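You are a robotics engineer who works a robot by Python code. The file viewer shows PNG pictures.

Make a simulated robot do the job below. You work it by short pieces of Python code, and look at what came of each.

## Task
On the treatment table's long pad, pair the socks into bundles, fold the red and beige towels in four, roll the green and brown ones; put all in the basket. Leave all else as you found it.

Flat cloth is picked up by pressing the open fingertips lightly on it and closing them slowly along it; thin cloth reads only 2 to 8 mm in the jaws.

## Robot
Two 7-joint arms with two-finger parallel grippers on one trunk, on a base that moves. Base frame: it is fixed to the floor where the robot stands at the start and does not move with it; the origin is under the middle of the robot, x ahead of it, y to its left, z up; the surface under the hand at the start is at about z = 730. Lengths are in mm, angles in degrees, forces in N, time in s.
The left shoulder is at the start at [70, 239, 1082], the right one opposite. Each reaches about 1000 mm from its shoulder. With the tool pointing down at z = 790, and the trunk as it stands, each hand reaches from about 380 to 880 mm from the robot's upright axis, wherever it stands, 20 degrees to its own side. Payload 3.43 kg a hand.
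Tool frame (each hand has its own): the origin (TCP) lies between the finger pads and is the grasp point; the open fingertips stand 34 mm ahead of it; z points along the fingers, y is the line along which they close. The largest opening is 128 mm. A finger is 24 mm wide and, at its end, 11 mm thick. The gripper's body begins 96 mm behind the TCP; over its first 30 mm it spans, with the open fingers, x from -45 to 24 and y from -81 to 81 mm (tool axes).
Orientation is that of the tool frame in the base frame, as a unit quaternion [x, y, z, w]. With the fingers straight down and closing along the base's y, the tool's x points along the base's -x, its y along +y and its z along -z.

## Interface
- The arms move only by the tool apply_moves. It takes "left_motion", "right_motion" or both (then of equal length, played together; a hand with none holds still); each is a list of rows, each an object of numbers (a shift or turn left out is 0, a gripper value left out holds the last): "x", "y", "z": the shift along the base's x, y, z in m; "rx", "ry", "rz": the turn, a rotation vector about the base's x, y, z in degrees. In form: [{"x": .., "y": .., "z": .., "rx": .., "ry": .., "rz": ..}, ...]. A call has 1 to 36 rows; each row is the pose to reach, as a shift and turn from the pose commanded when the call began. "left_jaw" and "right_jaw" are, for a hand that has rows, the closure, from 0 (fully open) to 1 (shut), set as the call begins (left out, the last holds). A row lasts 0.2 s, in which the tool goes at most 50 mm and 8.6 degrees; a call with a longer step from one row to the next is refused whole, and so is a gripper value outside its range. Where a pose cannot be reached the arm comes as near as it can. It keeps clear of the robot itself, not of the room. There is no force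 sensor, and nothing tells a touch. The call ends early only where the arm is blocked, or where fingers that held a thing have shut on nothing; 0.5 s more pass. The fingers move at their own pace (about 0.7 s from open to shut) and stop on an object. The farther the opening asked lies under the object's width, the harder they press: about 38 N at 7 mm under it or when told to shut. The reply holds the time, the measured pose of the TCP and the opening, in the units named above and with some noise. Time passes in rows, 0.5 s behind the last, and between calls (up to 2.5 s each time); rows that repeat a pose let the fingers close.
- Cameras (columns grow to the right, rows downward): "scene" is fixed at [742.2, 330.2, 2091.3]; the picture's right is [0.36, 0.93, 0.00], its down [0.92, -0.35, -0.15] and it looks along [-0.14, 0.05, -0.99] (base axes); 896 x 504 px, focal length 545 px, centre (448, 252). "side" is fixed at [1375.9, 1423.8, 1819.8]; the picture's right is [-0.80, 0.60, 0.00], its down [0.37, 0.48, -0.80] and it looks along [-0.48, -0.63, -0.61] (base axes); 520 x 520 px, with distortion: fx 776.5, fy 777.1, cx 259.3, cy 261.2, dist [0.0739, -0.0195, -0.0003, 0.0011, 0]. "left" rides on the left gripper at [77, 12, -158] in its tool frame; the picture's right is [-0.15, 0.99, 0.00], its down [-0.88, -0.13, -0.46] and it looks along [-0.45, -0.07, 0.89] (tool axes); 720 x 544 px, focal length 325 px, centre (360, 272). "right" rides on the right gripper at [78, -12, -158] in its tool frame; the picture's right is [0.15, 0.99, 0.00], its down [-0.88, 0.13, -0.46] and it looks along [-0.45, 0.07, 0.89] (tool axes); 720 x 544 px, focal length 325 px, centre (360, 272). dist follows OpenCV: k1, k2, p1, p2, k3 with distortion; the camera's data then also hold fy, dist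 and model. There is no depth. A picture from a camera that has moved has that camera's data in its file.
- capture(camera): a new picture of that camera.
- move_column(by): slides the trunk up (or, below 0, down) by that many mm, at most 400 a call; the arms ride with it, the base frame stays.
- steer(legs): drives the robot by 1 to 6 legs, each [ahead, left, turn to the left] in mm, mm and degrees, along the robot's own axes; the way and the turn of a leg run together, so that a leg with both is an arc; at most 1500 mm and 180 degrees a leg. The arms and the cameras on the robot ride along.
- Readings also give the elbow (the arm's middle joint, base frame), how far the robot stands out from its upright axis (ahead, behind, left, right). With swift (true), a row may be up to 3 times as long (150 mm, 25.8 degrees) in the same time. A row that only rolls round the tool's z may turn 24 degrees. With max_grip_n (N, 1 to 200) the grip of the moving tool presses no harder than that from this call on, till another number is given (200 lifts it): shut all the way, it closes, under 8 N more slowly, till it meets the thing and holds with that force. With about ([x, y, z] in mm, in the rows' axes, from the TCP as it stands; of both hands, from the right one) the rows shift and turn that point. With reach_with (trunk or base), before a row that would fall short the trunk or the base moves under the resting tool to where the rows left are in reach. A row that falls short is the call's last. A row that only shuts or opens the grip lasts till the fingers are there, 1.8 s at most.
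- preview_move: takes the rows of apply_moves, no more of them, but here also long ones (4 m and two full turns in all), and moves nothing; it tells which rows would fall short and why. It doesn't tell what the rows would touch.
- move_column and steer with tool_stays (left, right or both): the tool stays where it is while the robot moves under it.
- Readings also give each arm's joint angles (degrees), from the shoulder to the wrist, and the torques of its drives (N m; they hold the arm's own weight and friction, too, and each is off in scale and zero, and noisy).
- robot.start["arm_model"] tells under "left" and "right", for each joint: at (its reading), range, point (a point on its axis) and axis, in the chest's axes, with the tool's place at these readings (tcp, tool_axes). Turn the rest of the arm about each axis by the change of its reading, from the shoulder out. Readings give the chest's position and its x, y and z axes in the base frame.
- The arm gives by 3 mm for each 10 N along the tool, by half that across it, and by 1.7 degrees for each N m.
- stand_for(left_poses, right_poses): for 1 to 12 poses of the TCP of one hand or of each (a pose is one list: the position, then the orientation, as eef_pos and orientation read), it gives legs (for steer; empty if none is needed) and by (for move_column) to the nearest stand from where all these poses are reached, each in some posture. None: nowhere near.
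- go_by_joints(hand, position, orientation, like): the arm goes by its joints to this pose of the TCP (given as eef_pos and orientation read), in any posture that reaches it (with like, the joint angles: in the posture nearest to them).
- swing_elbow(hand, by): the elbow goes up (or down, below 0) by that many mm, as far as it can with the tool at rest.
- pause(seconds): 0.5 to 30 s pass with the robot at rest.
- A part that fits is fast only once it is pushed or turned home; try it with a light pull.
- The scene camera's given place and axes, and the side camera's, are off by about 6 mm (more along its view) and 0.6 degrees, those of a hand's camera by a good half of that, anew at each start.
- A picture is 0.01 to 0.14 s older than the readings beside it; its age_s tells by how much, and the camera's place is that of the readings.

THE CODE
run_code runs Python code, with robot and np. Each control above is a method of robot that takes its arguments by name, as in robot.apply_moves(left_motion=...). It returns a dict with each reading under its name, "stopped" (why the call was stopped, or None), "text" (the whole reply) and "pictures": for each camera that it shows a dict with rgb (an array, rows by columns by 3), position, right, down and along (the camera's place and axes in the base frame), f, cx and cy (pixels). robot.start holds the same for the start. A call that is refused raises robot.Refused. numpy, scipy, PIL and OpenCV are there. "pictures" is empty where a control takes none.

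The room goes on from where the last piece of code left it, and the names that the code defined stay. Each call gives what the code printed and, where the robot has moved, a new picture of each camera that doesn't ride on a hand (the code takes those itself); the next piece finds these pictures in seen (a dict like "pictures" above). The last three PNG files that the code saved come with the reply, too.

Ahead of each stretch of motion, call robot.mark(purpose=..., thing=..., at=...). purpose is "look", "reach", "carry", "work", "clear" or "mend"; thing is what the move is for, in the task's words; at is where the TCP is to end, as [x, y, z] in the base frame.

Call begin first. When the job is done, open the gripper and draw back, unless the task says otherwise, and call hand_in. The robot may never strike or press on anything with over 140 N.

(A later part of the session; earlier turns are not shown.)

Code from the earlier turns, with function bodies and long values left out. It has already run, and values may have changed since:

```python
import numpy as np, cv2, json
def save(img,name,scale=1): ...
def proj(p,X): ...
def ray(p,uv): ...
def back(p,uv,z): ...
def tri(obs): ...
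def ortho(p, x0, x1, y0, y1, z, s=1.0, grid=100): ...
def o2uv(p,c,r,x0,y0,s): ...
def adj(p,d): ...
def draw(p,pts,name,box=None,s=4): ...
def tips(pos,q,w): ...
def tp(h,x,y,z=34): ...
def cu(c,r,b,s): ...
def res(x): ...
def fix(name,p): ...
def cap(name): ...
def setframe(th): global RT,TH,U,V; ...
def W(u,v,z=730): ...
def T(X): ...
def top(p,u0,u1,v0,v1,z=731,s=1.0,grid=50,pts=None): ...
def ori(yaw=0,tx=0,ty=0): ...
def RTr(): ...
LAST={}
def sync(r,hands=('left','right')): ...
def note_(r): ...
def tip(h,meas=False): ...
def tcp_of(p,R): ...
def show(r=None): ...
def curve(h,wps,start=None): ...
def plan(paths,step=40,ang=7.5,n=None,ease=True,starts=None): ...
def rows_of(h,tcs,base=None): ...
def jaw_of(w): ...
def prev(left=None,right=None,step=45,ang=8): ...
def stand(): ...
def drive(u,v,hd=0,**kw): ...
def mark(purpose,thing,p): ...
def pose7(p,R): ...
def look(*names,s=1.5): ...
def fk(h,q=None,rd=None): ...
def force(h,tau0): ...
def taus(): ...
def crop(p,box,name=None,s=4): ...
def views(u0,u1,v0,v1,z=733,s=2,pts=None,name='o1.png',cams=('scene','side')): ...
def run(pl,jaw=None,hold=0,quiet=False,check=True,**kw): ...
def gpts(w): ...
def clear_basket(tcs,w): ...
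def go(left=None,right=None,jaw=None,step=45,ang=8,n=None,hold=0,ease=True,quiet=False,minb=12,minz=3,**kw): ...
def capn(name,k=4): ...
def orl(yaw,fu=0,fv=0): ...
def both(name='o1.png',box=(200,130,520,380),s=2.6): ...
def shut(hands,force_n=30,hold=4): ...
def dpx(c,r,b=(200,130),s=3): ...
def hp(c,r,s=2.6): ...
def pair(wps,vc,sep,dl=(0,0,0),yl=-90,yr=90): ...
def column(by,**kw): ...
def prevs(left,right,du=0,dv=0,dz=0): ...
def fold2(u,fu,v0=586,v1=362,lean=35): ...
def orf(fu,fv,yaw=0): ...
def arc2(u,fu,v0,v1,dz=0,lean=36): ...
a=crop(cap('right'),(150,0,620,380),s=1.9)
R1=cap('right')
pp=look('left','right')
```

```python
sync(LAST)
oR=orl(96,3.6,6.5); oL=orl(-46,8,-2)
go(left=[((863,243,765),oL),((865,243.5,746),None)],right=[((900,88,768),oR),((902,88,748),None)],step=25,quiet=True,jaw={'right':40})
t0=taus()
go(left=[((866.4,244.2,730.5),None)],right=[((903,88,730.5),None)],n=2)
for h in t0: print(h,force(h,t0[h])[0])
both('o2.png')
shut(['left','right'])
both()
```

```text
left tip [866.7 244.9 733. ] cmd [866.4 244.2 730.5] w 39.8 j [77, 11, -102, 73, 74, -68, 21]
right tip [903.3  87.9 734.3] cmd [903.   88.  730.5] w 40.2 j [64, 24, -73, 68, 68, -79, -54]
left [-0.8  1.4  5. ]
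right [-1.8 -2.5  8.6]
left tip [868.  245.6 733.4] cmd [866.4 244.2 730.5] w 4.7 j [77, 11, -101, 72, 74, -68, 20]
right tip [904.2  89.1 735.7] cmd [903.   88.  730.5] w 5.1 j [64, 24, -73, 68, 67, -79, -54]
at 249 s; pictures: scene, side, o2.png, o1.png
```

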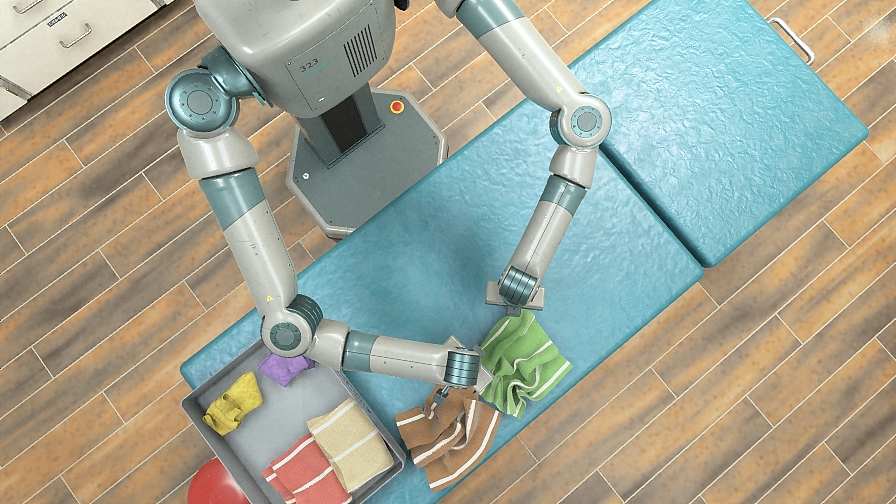

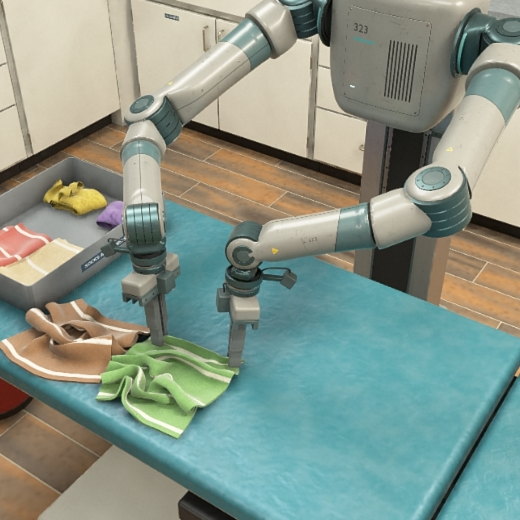

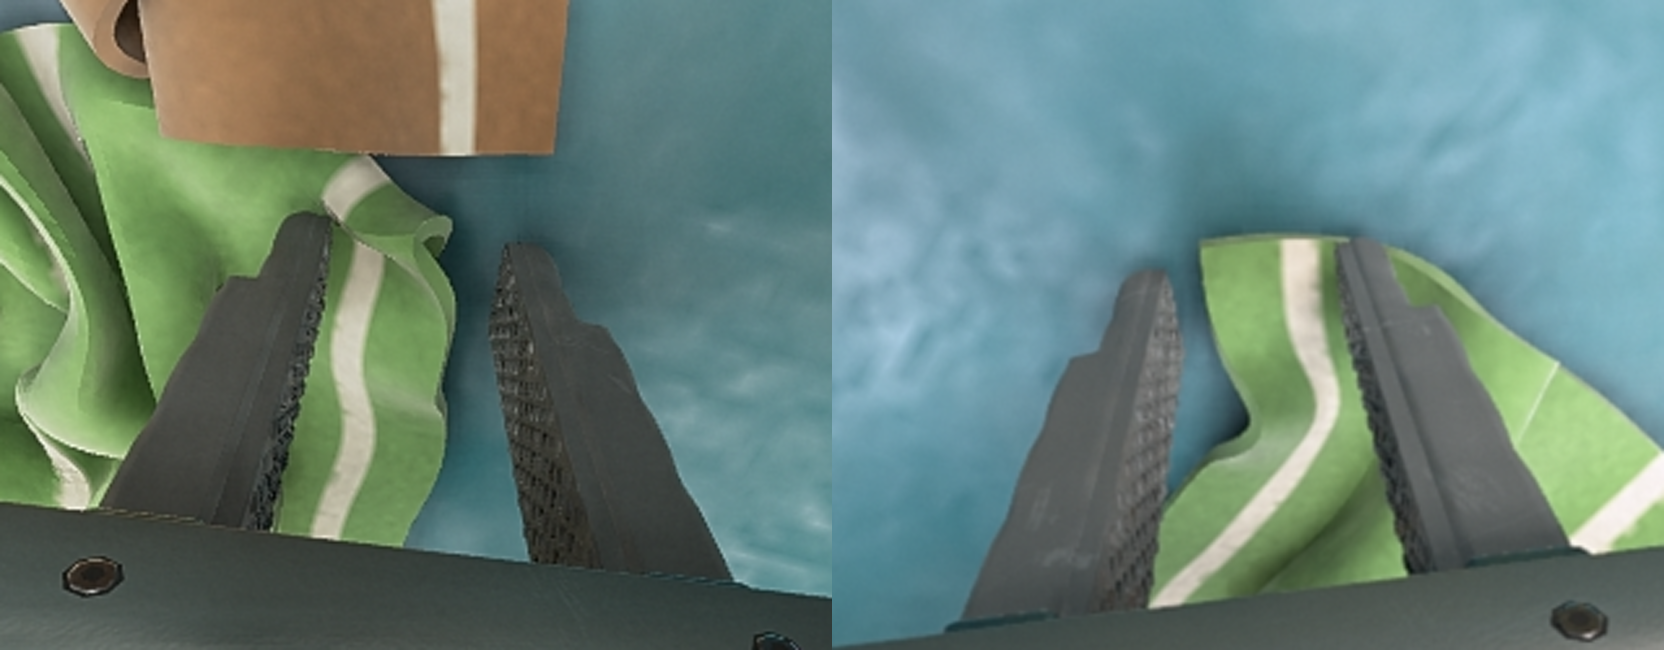

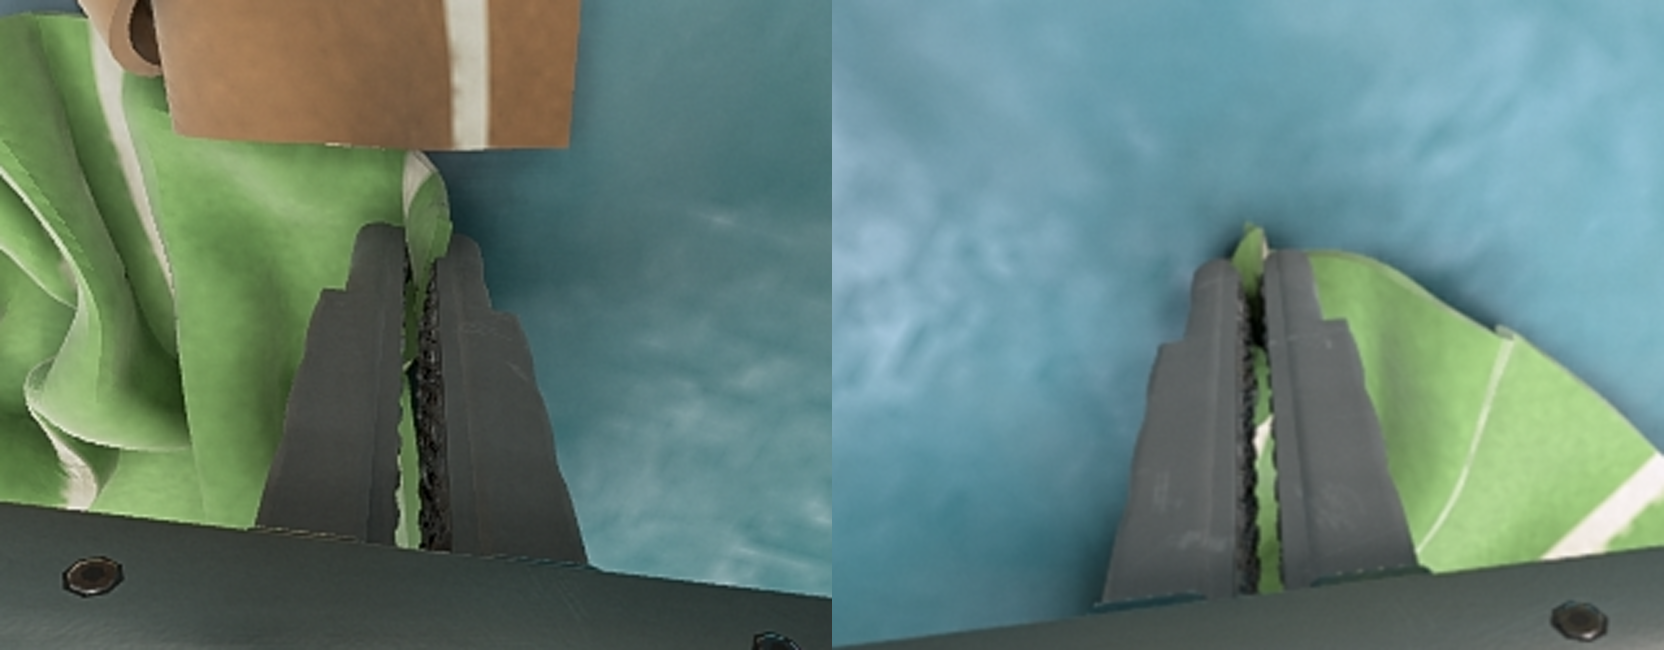

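```python
show()
```

```text
left tip [868.  245.6 733.4] cmd [866.4 244.2 730.5] w 4.7 j [77, 11, -101, 72, 74, -68, 20]
right tip [904.2  89.1 735.7] cmd [903.   88.  730.5] w 5.1 j [64, 24, -73, 68, 67, -79, -54]
at 249 s; pictures: none, as the robot has not moved
```

```python
views(450,1130,-520,560,s=0.9,name='o1.png')
both('o2.png')
save(cap('side')['rgb'],'o3.png',2)
```

```text
at 249 s; pictures: o1.png, o2.png, o3.png
```

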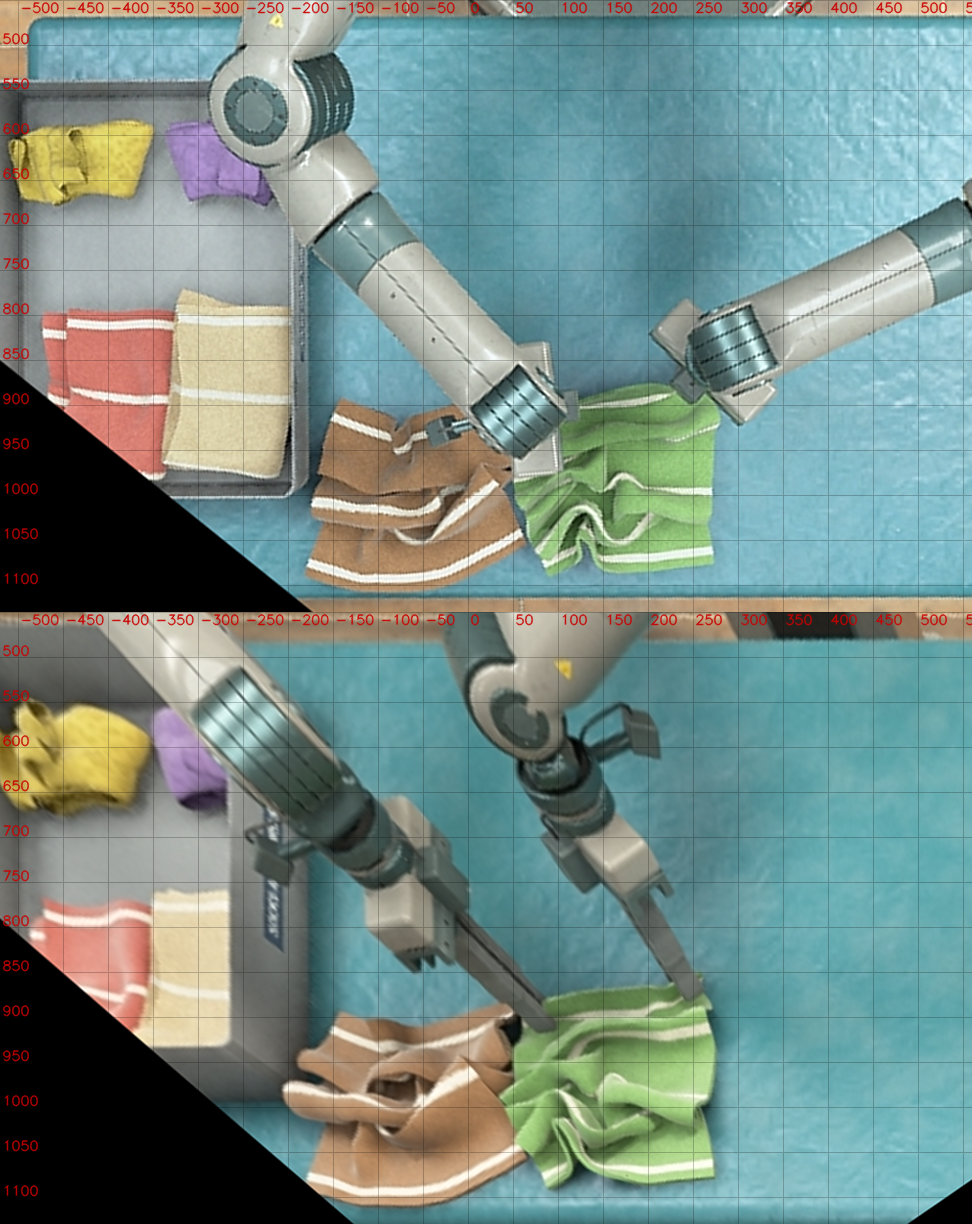

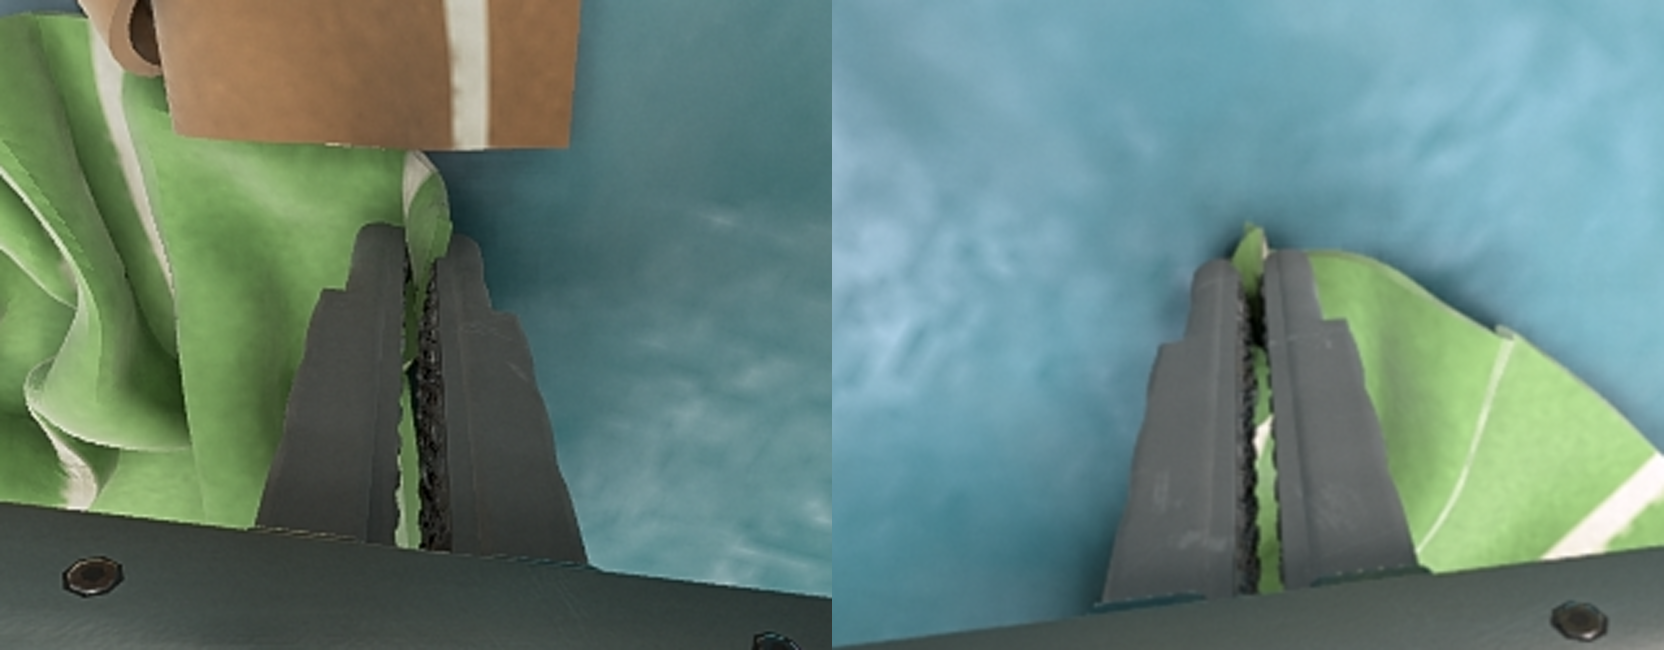

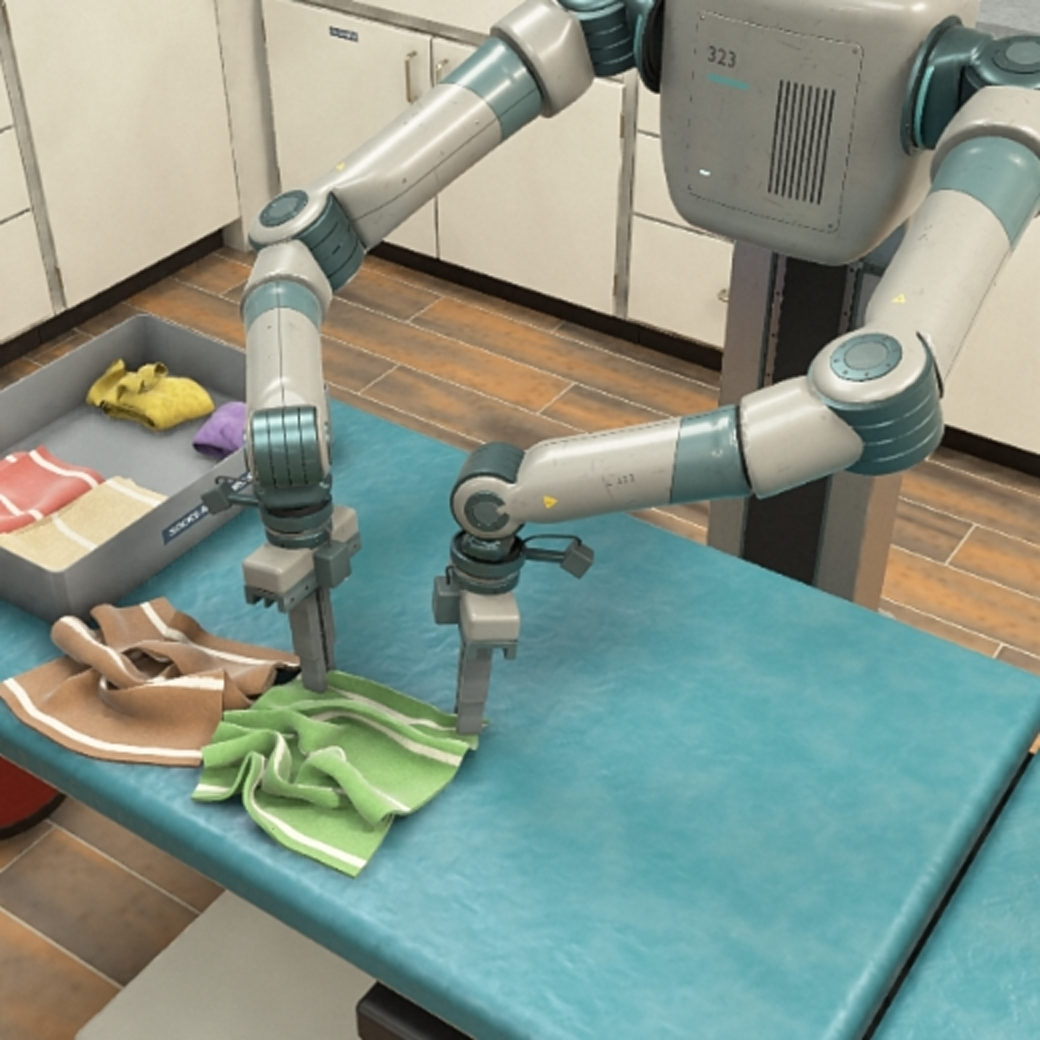

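```python
vc=239; sep=206
Lw=[((858,272,758),orl(-52,9,0)),((835,318,815),orl(-68,13,0))]
Rw=[((880,112,758),orl(95,6,4)),((842,128,815),orl(92,12,2))]
P=pair([(800,910,20),(720,1060,28),(640,1112,22),(600,1112,14)],vc,sep)
Lw+=P['left']; Rw+=P['right']
prev(left=Lw,right=Rw,step=35)
```

```text
18 rows; every row is in reach
at 249 s; pictures: scene, side
```

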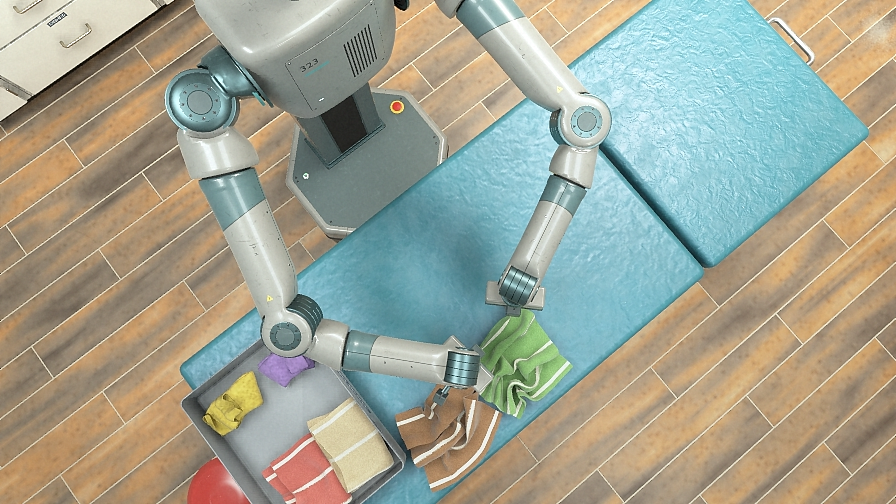

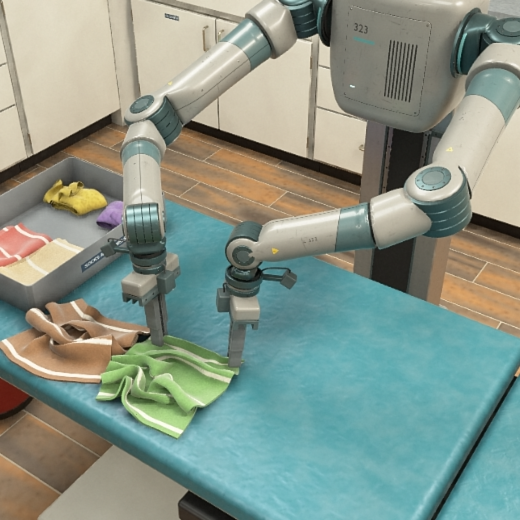

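```python
mark('work','green towel',(600,vc,1112))
r=go(left=Lw,right=Rw,step=35,max_grip_n=30)
save(cap('side')['rgb'],'o3.png',2)
both('o2.png',box=(120,60,600,400),s=1.8)
```

```text
left tip [ 600.1  336.4 1114.4] cmd [ 600.  342. 1112.] w 3.9 j [119, 32, -88, 136, 105, -86, 13]
right tip [ 600.   142.7 1112.7] cmd [ 600.  136. 1112.] w 5.1 j [108, 30, -77, 136, 103, -97, 17]
at 254 s; pictures: scene, side, o3.png, o2.png
```

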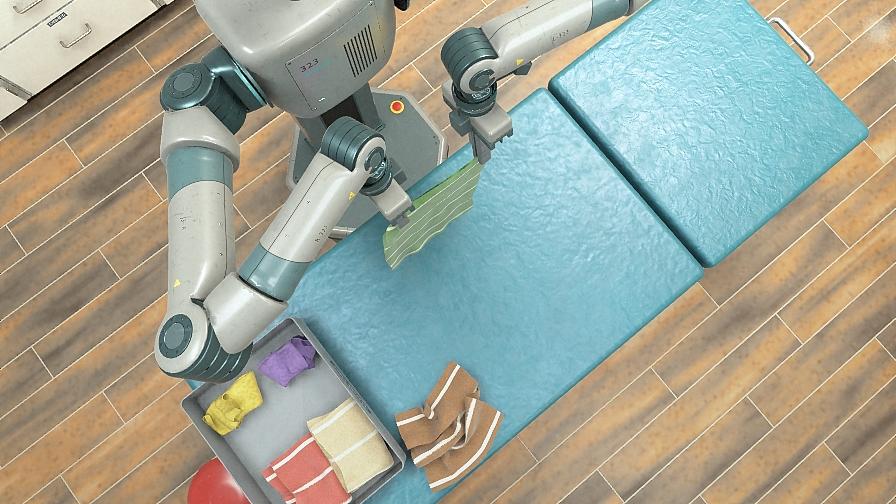

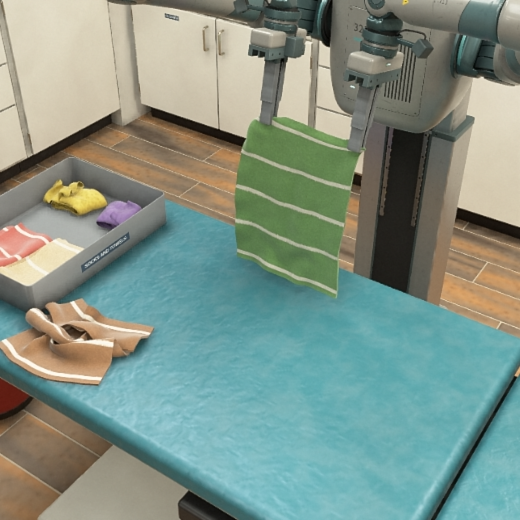

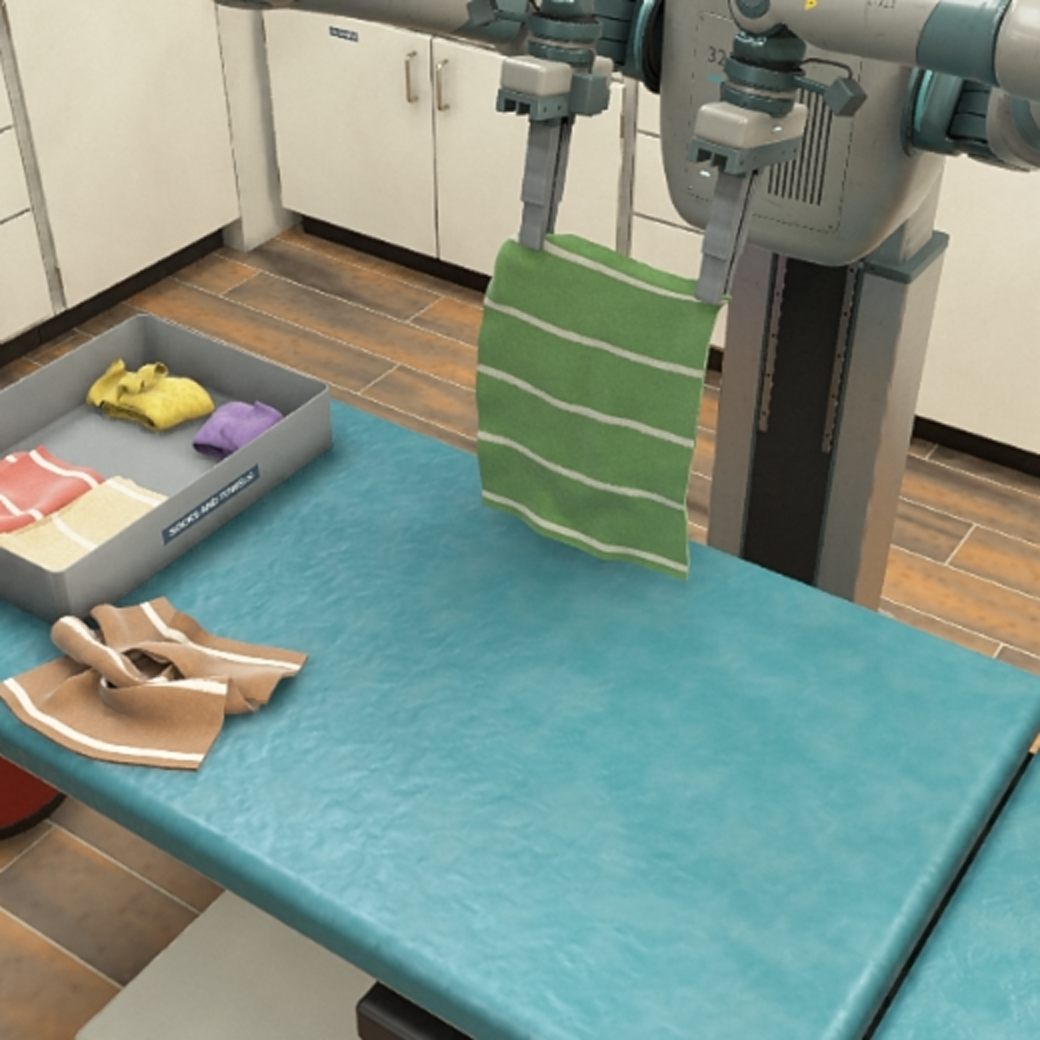

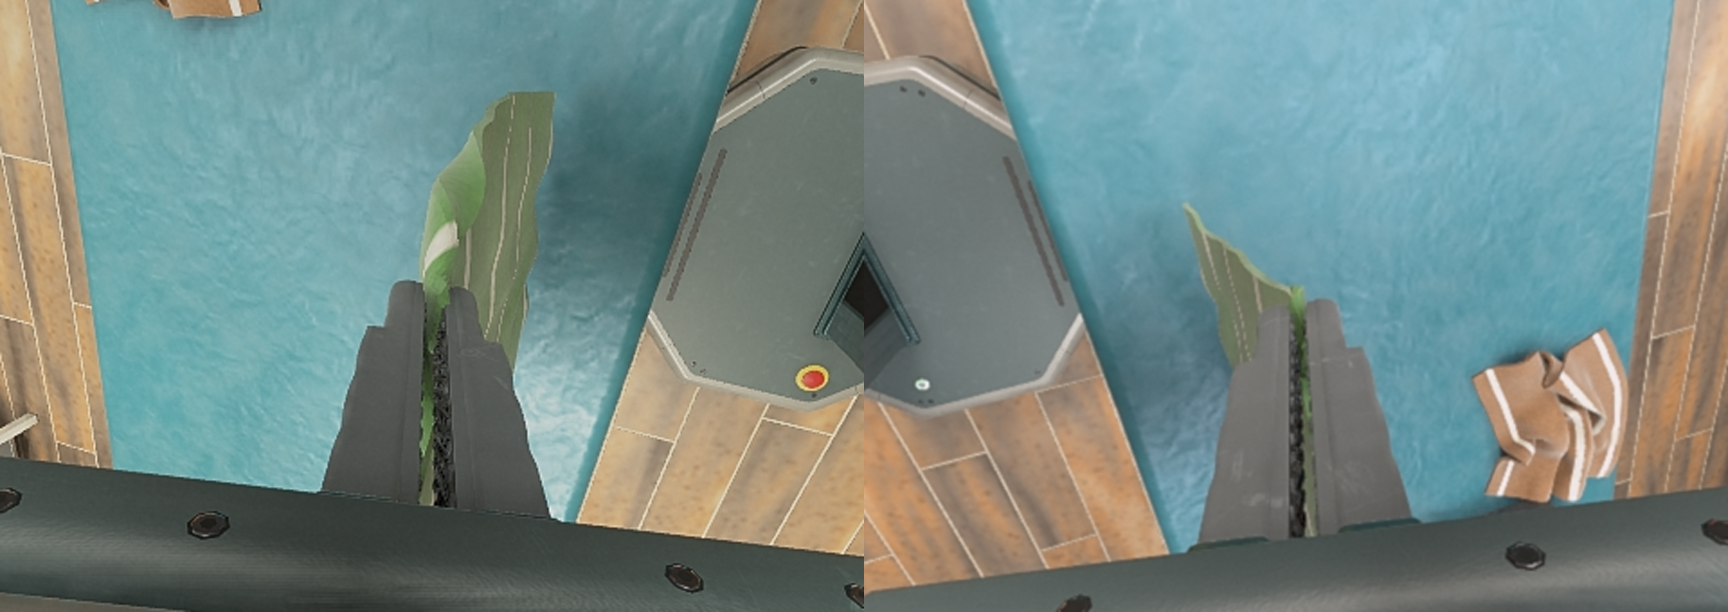

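```python
show()
print(stand(), LAST['chest position'])
save(crop(cap('side'),(220,100,380,310),s=5),'o1.png')
save(crop(cap('scene'),(360,130,520,290),s=6),'o2.png')
```

```text
left tip [ 600.1  336.4 1114.4] cmd [ 600.  342. 1112.] w 3.9 j [119, 32, -88, 136, 105, -86, 13]
right tip [ 600.   142.7 1112.7] cmd [ 600.  136. 1112.] w 5.1 j [108, 30, -77, 136, 103, -97, 17]
(array([172.7, 239.3]), 0.3000000000000007) [94.7, 281.1, 1211.2]
at 257 s; pictures: o1.png, o2.png
```

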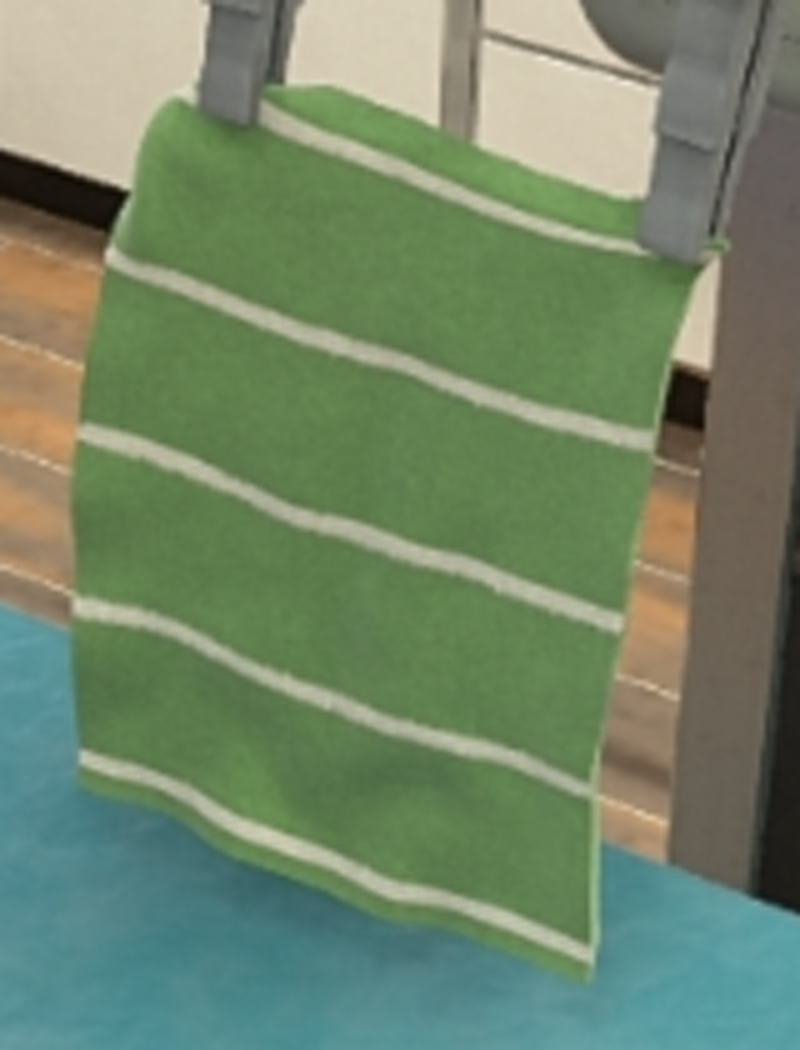

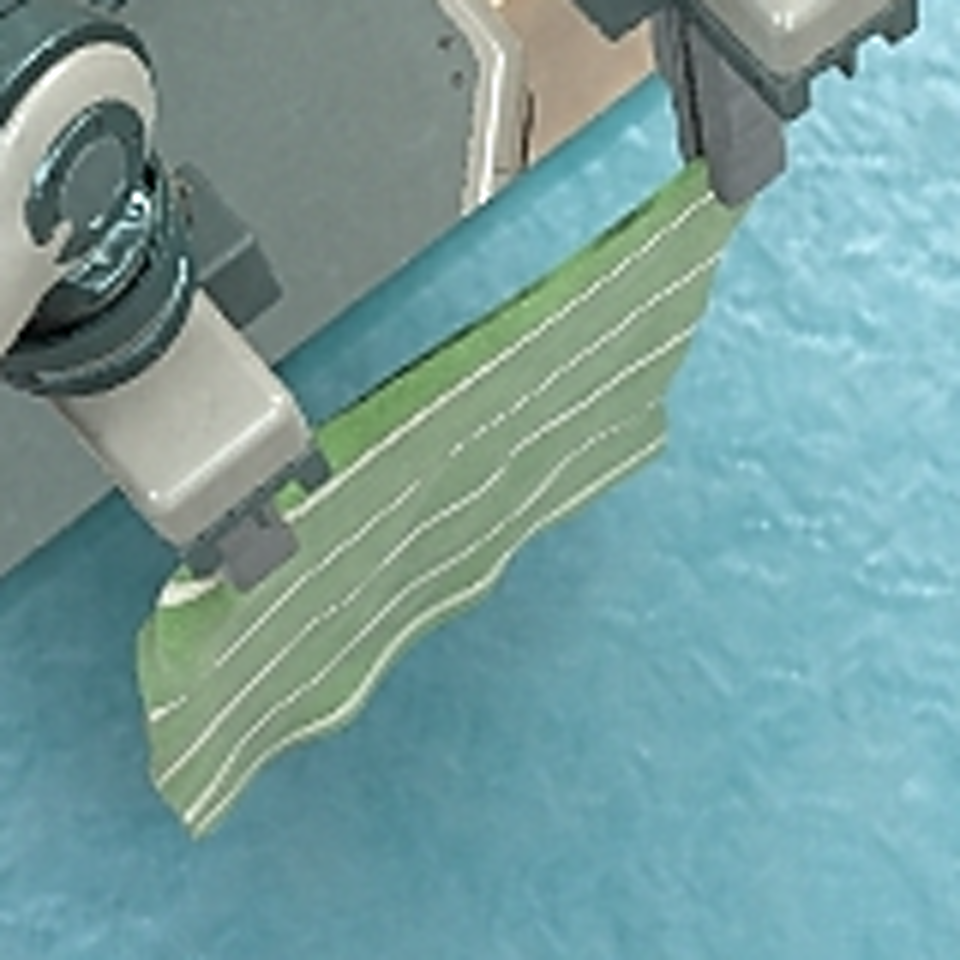

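```python
S=cap('side'); C=cap('scene')
for a,b in(((338.4,296),(471.3,204.7)),((236,257.6),(392.8,269.7))):
    X,e=tri([(S,np.array(a)-0.4),(C,np.array(b)-0.4)]); print(T(X),e)
am=robot.start['arm_model']['left']
print(am if not isinstance(am,dict) else {k:(v if k!='joints' else [(j['range'],np.round(j['point'])) for j in v]) for k,v in am.items()})
```

```text
[605.8 328.9 763.3] [array([-0.6,  0.1]), array([ 0.1, -0.5])]
[614.1  71.4 761.4] [array([ 0.9, -0.1]), array([-0.1,  0.8])]
{'at': [122.28, 83.57, -109.87, 120.99, 99.15, -98.57, 37.69], 'range': [[-66.0, 170.0], [-23.0, 147.0], [-147.0, 147.0], [2.0, 144.0], [-164.0, 164.0], [-115.0, 115.0], [-172.0, 172.0]], 'point': [[66.1, 161.1, 0.9], [66.1, 237.2, 1.1], [78.2, 364.9, 9.1], [138.2, 659.4, 34.7], [241.6, 620.6, 56.5], [420.9, 482.7, 91.4], [421.3, 482.9, 36.4]], 'axis': [[0.0, -1.0, -0.0021], [-0.5371, -0.0017, 0.8435], [-0.0944, -0.9936, -0.0622], [0.2202, 0.0401, -0.9746], [-0.7836, 0.6023, -0.1523], [-0.6085, -0.7935, -0.007], [-0.0069, -0.0035, 1.0]], 'slides': [False, False, False, False, False, False, False], 'tcp': [422.6, 483.5, -144.6], 'tool_axes': [[-1.0, -0.0035, -0.0069], [-0.0035, 1.0, 0.0035], [0.0069, 0.0035, -1.0]]}
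at 259 s; pictures: none, as the robot has not moved
```

```python
def lean_range(u,dz=0,half=72,z=745):
    out=[]
    for leans in (np.arange(20,-61,-5),np.arange(20,76,5)):
        rows={}
        for h,s,yw in(('left',1,-90),('right',-1,90)):
            tcs=[tcp_of(np.array([ (u+600)/2,239+s*half,950-dz]),orl(yw,20))]+[tcp_of(np.array([u,239+s*half,z-dz]),orl(yw,l)) for l in leans]
            rows[h+'_motion']=rows_of(h,tcs)
        t=robot.preview_move(**rows)['text']
        out.append(t[:150])
    return out
for u in(560,640,720,800,860):
    print(u,lean_range(u))
```

```text
560 ['left hand would fall short: row 1, 2 (row 1: joint 4 at its end (1 is at the shoulder); short by 63.0 mm and 2.0 degrees; another posture of the arm r', 'left hand would fall short: row 1, 2, 3, 4, 5, 6, 7, 8, 9, 10, 11, 12, 13 (row 1: joint 4 at its end (1 is at the shoulder); short by 63.0 mm and 2.0 ']
640 ['every row is in reach', 'every row is in reach']
720 ['left hand would fall short: row 17, 18 (row 17: joint 6 at its end (1 is at the shoulder); short by 3.0 mm and 3.0 degrees; the last pose is in reach ', 'every row is in reach']
800 ['left hand would fall short: row 14, 15, 16, 17, 18 (row 14: the arm is stretched; short by 5.0 mm and 5.0 degrees; no clear posture reaches the last p', 'every row is in reach']
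860 ['left hand would fall short: row 12, 13, 14, 15, 16, 17, 18 (row 12: the arm is stretched; short by 6.0 mm and 8.0 degrees; no clear posture reaches th', 'every row is in reach']
at 259 s; pictures: scene, side
```

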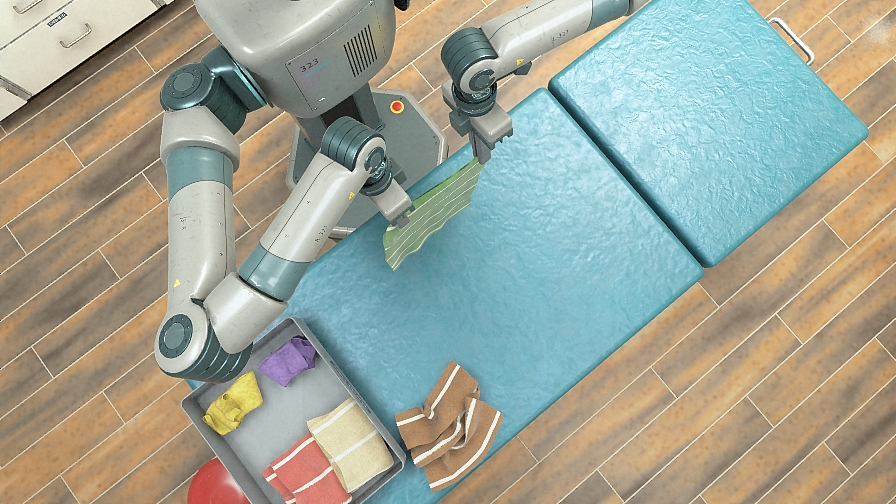

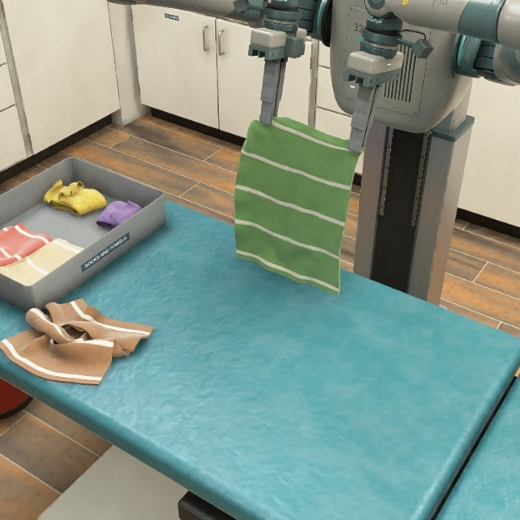

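```python
vc=265; sep=194
P=pair([(570,1106,6,255),(570,1088,5),(595,1068,7),(630,1040,10),(705,968,16),(780,905,20),(842,885,22)],vc,sep)
prev(**P,step=35)
mark('work','green towel',(842,vc,885))
r=go(**P,step=35)
views(480,1000,20,460,s=1.6,name='o1.png')
save(cap('side')['rgb'],'o3.png',2)
```

```text
13 rows; every row is in reach
left tip [840.8 360.1 886.3] cmd [842. 362. 885.] w 3.5 j [93, 31, -105, 107, 66, -71, -8]
right tip [841.1 171.7 885.8] cmd [842. 168. 885.] w 4.7 j [87, 25, -97, 105, 63, -79, -7]
at 263 s; pictures: scene, side, o1.png, o3.png
```

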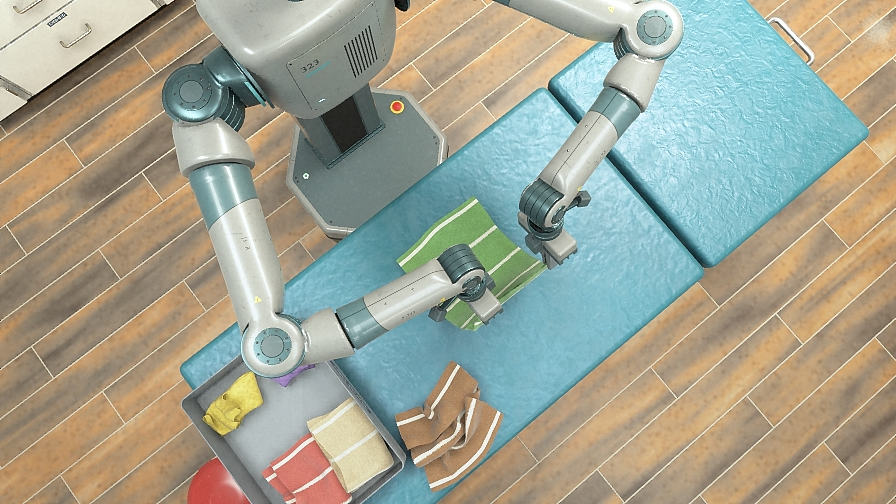

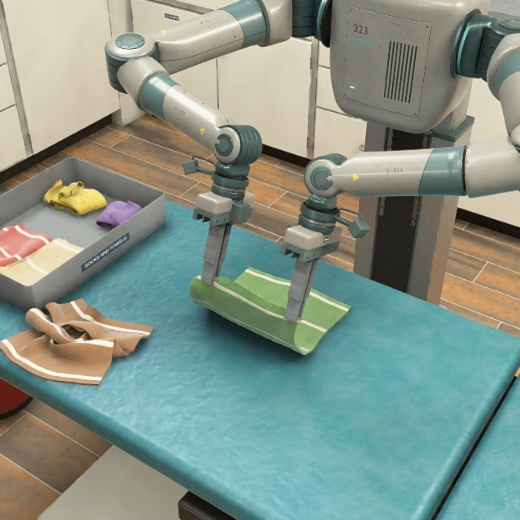

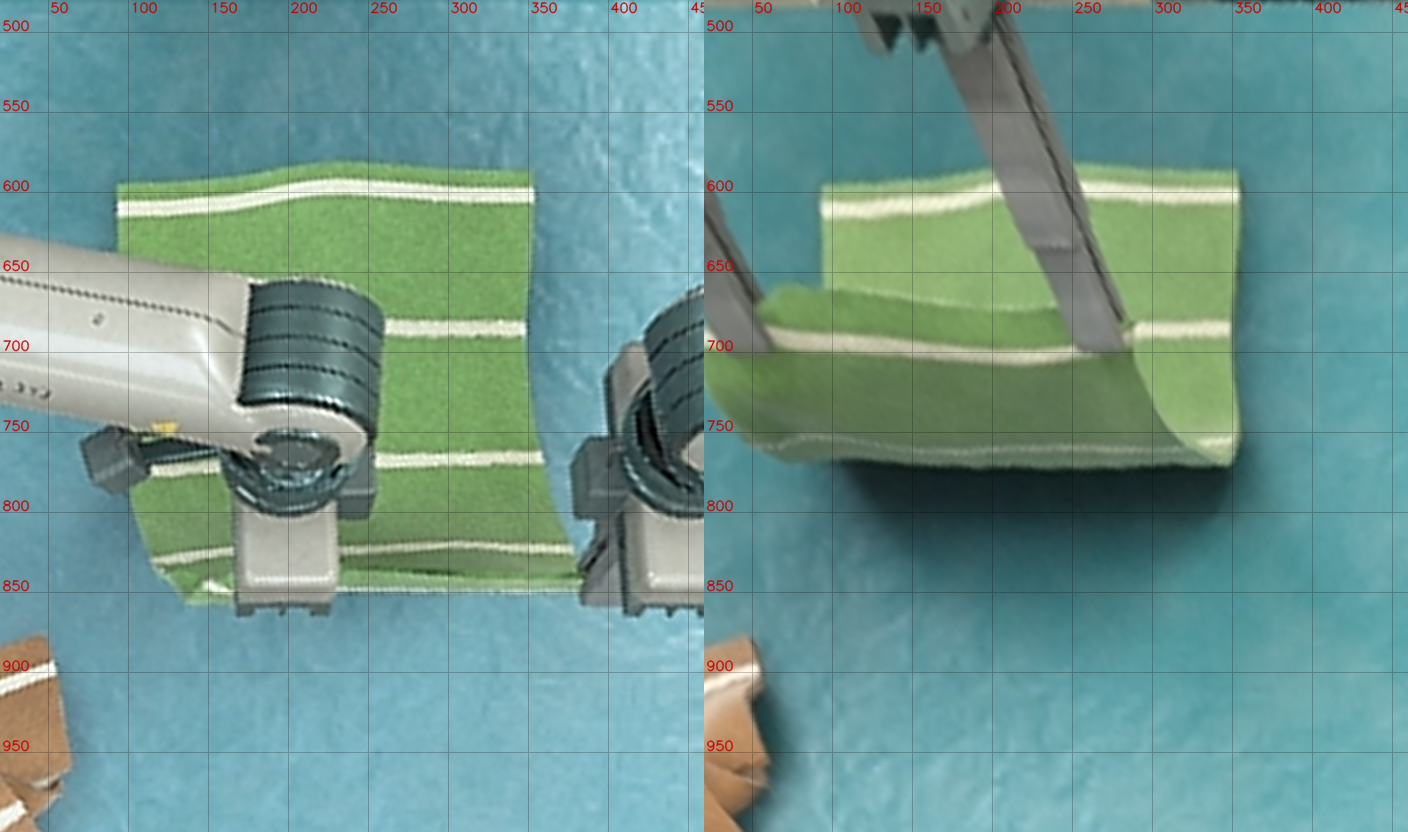

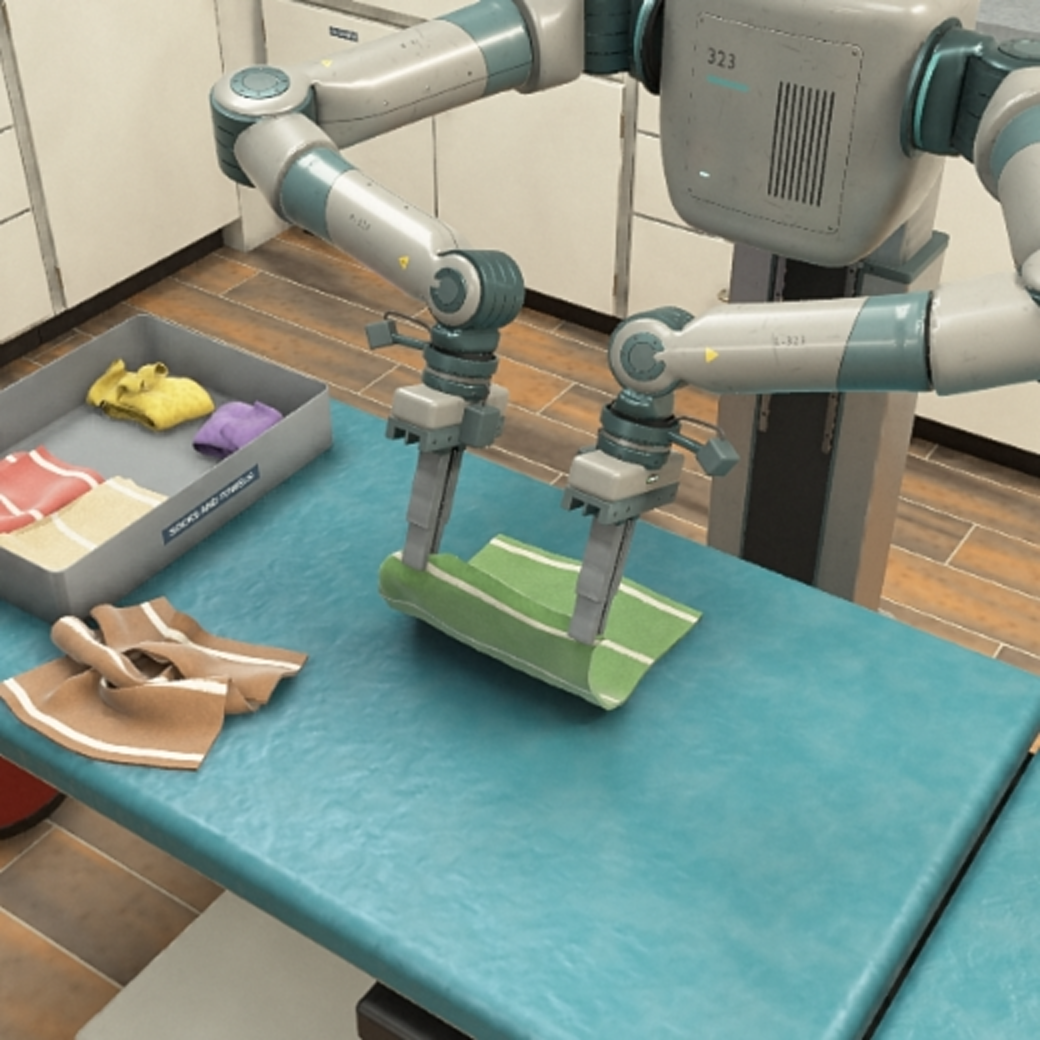

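```python
vc=251; sep=190
P=pair([(884,830,22,258),(911,786,27,253),(908,764,38),(888,749,50)],vc,sep)
mark('work','green towel',(888,vc,749))
r=go(**P,step=30,ang=7)
views(760,1000,40,420,z=738,s=2.5,name='o1.png')
both('o2.png',box=(180,110,540,380),s=2.6)
save(crop(cap('side'),(170,280,370,420),s=6),'o3.png')
```

```text
left tip [887.6 345.3 750.1] cmd [888. 346. 749.] w 3.5 j [72, 27, -112, 102, 12, -70, 16]
right tip [886.9 159.5 749.4] cmd [888. 156. 749.] w 4.7 j [68, 25, -106, 101, 11, -73, 11]
at 265 s; pictures: scene, side, o1.png, o2.png, o3.png
```

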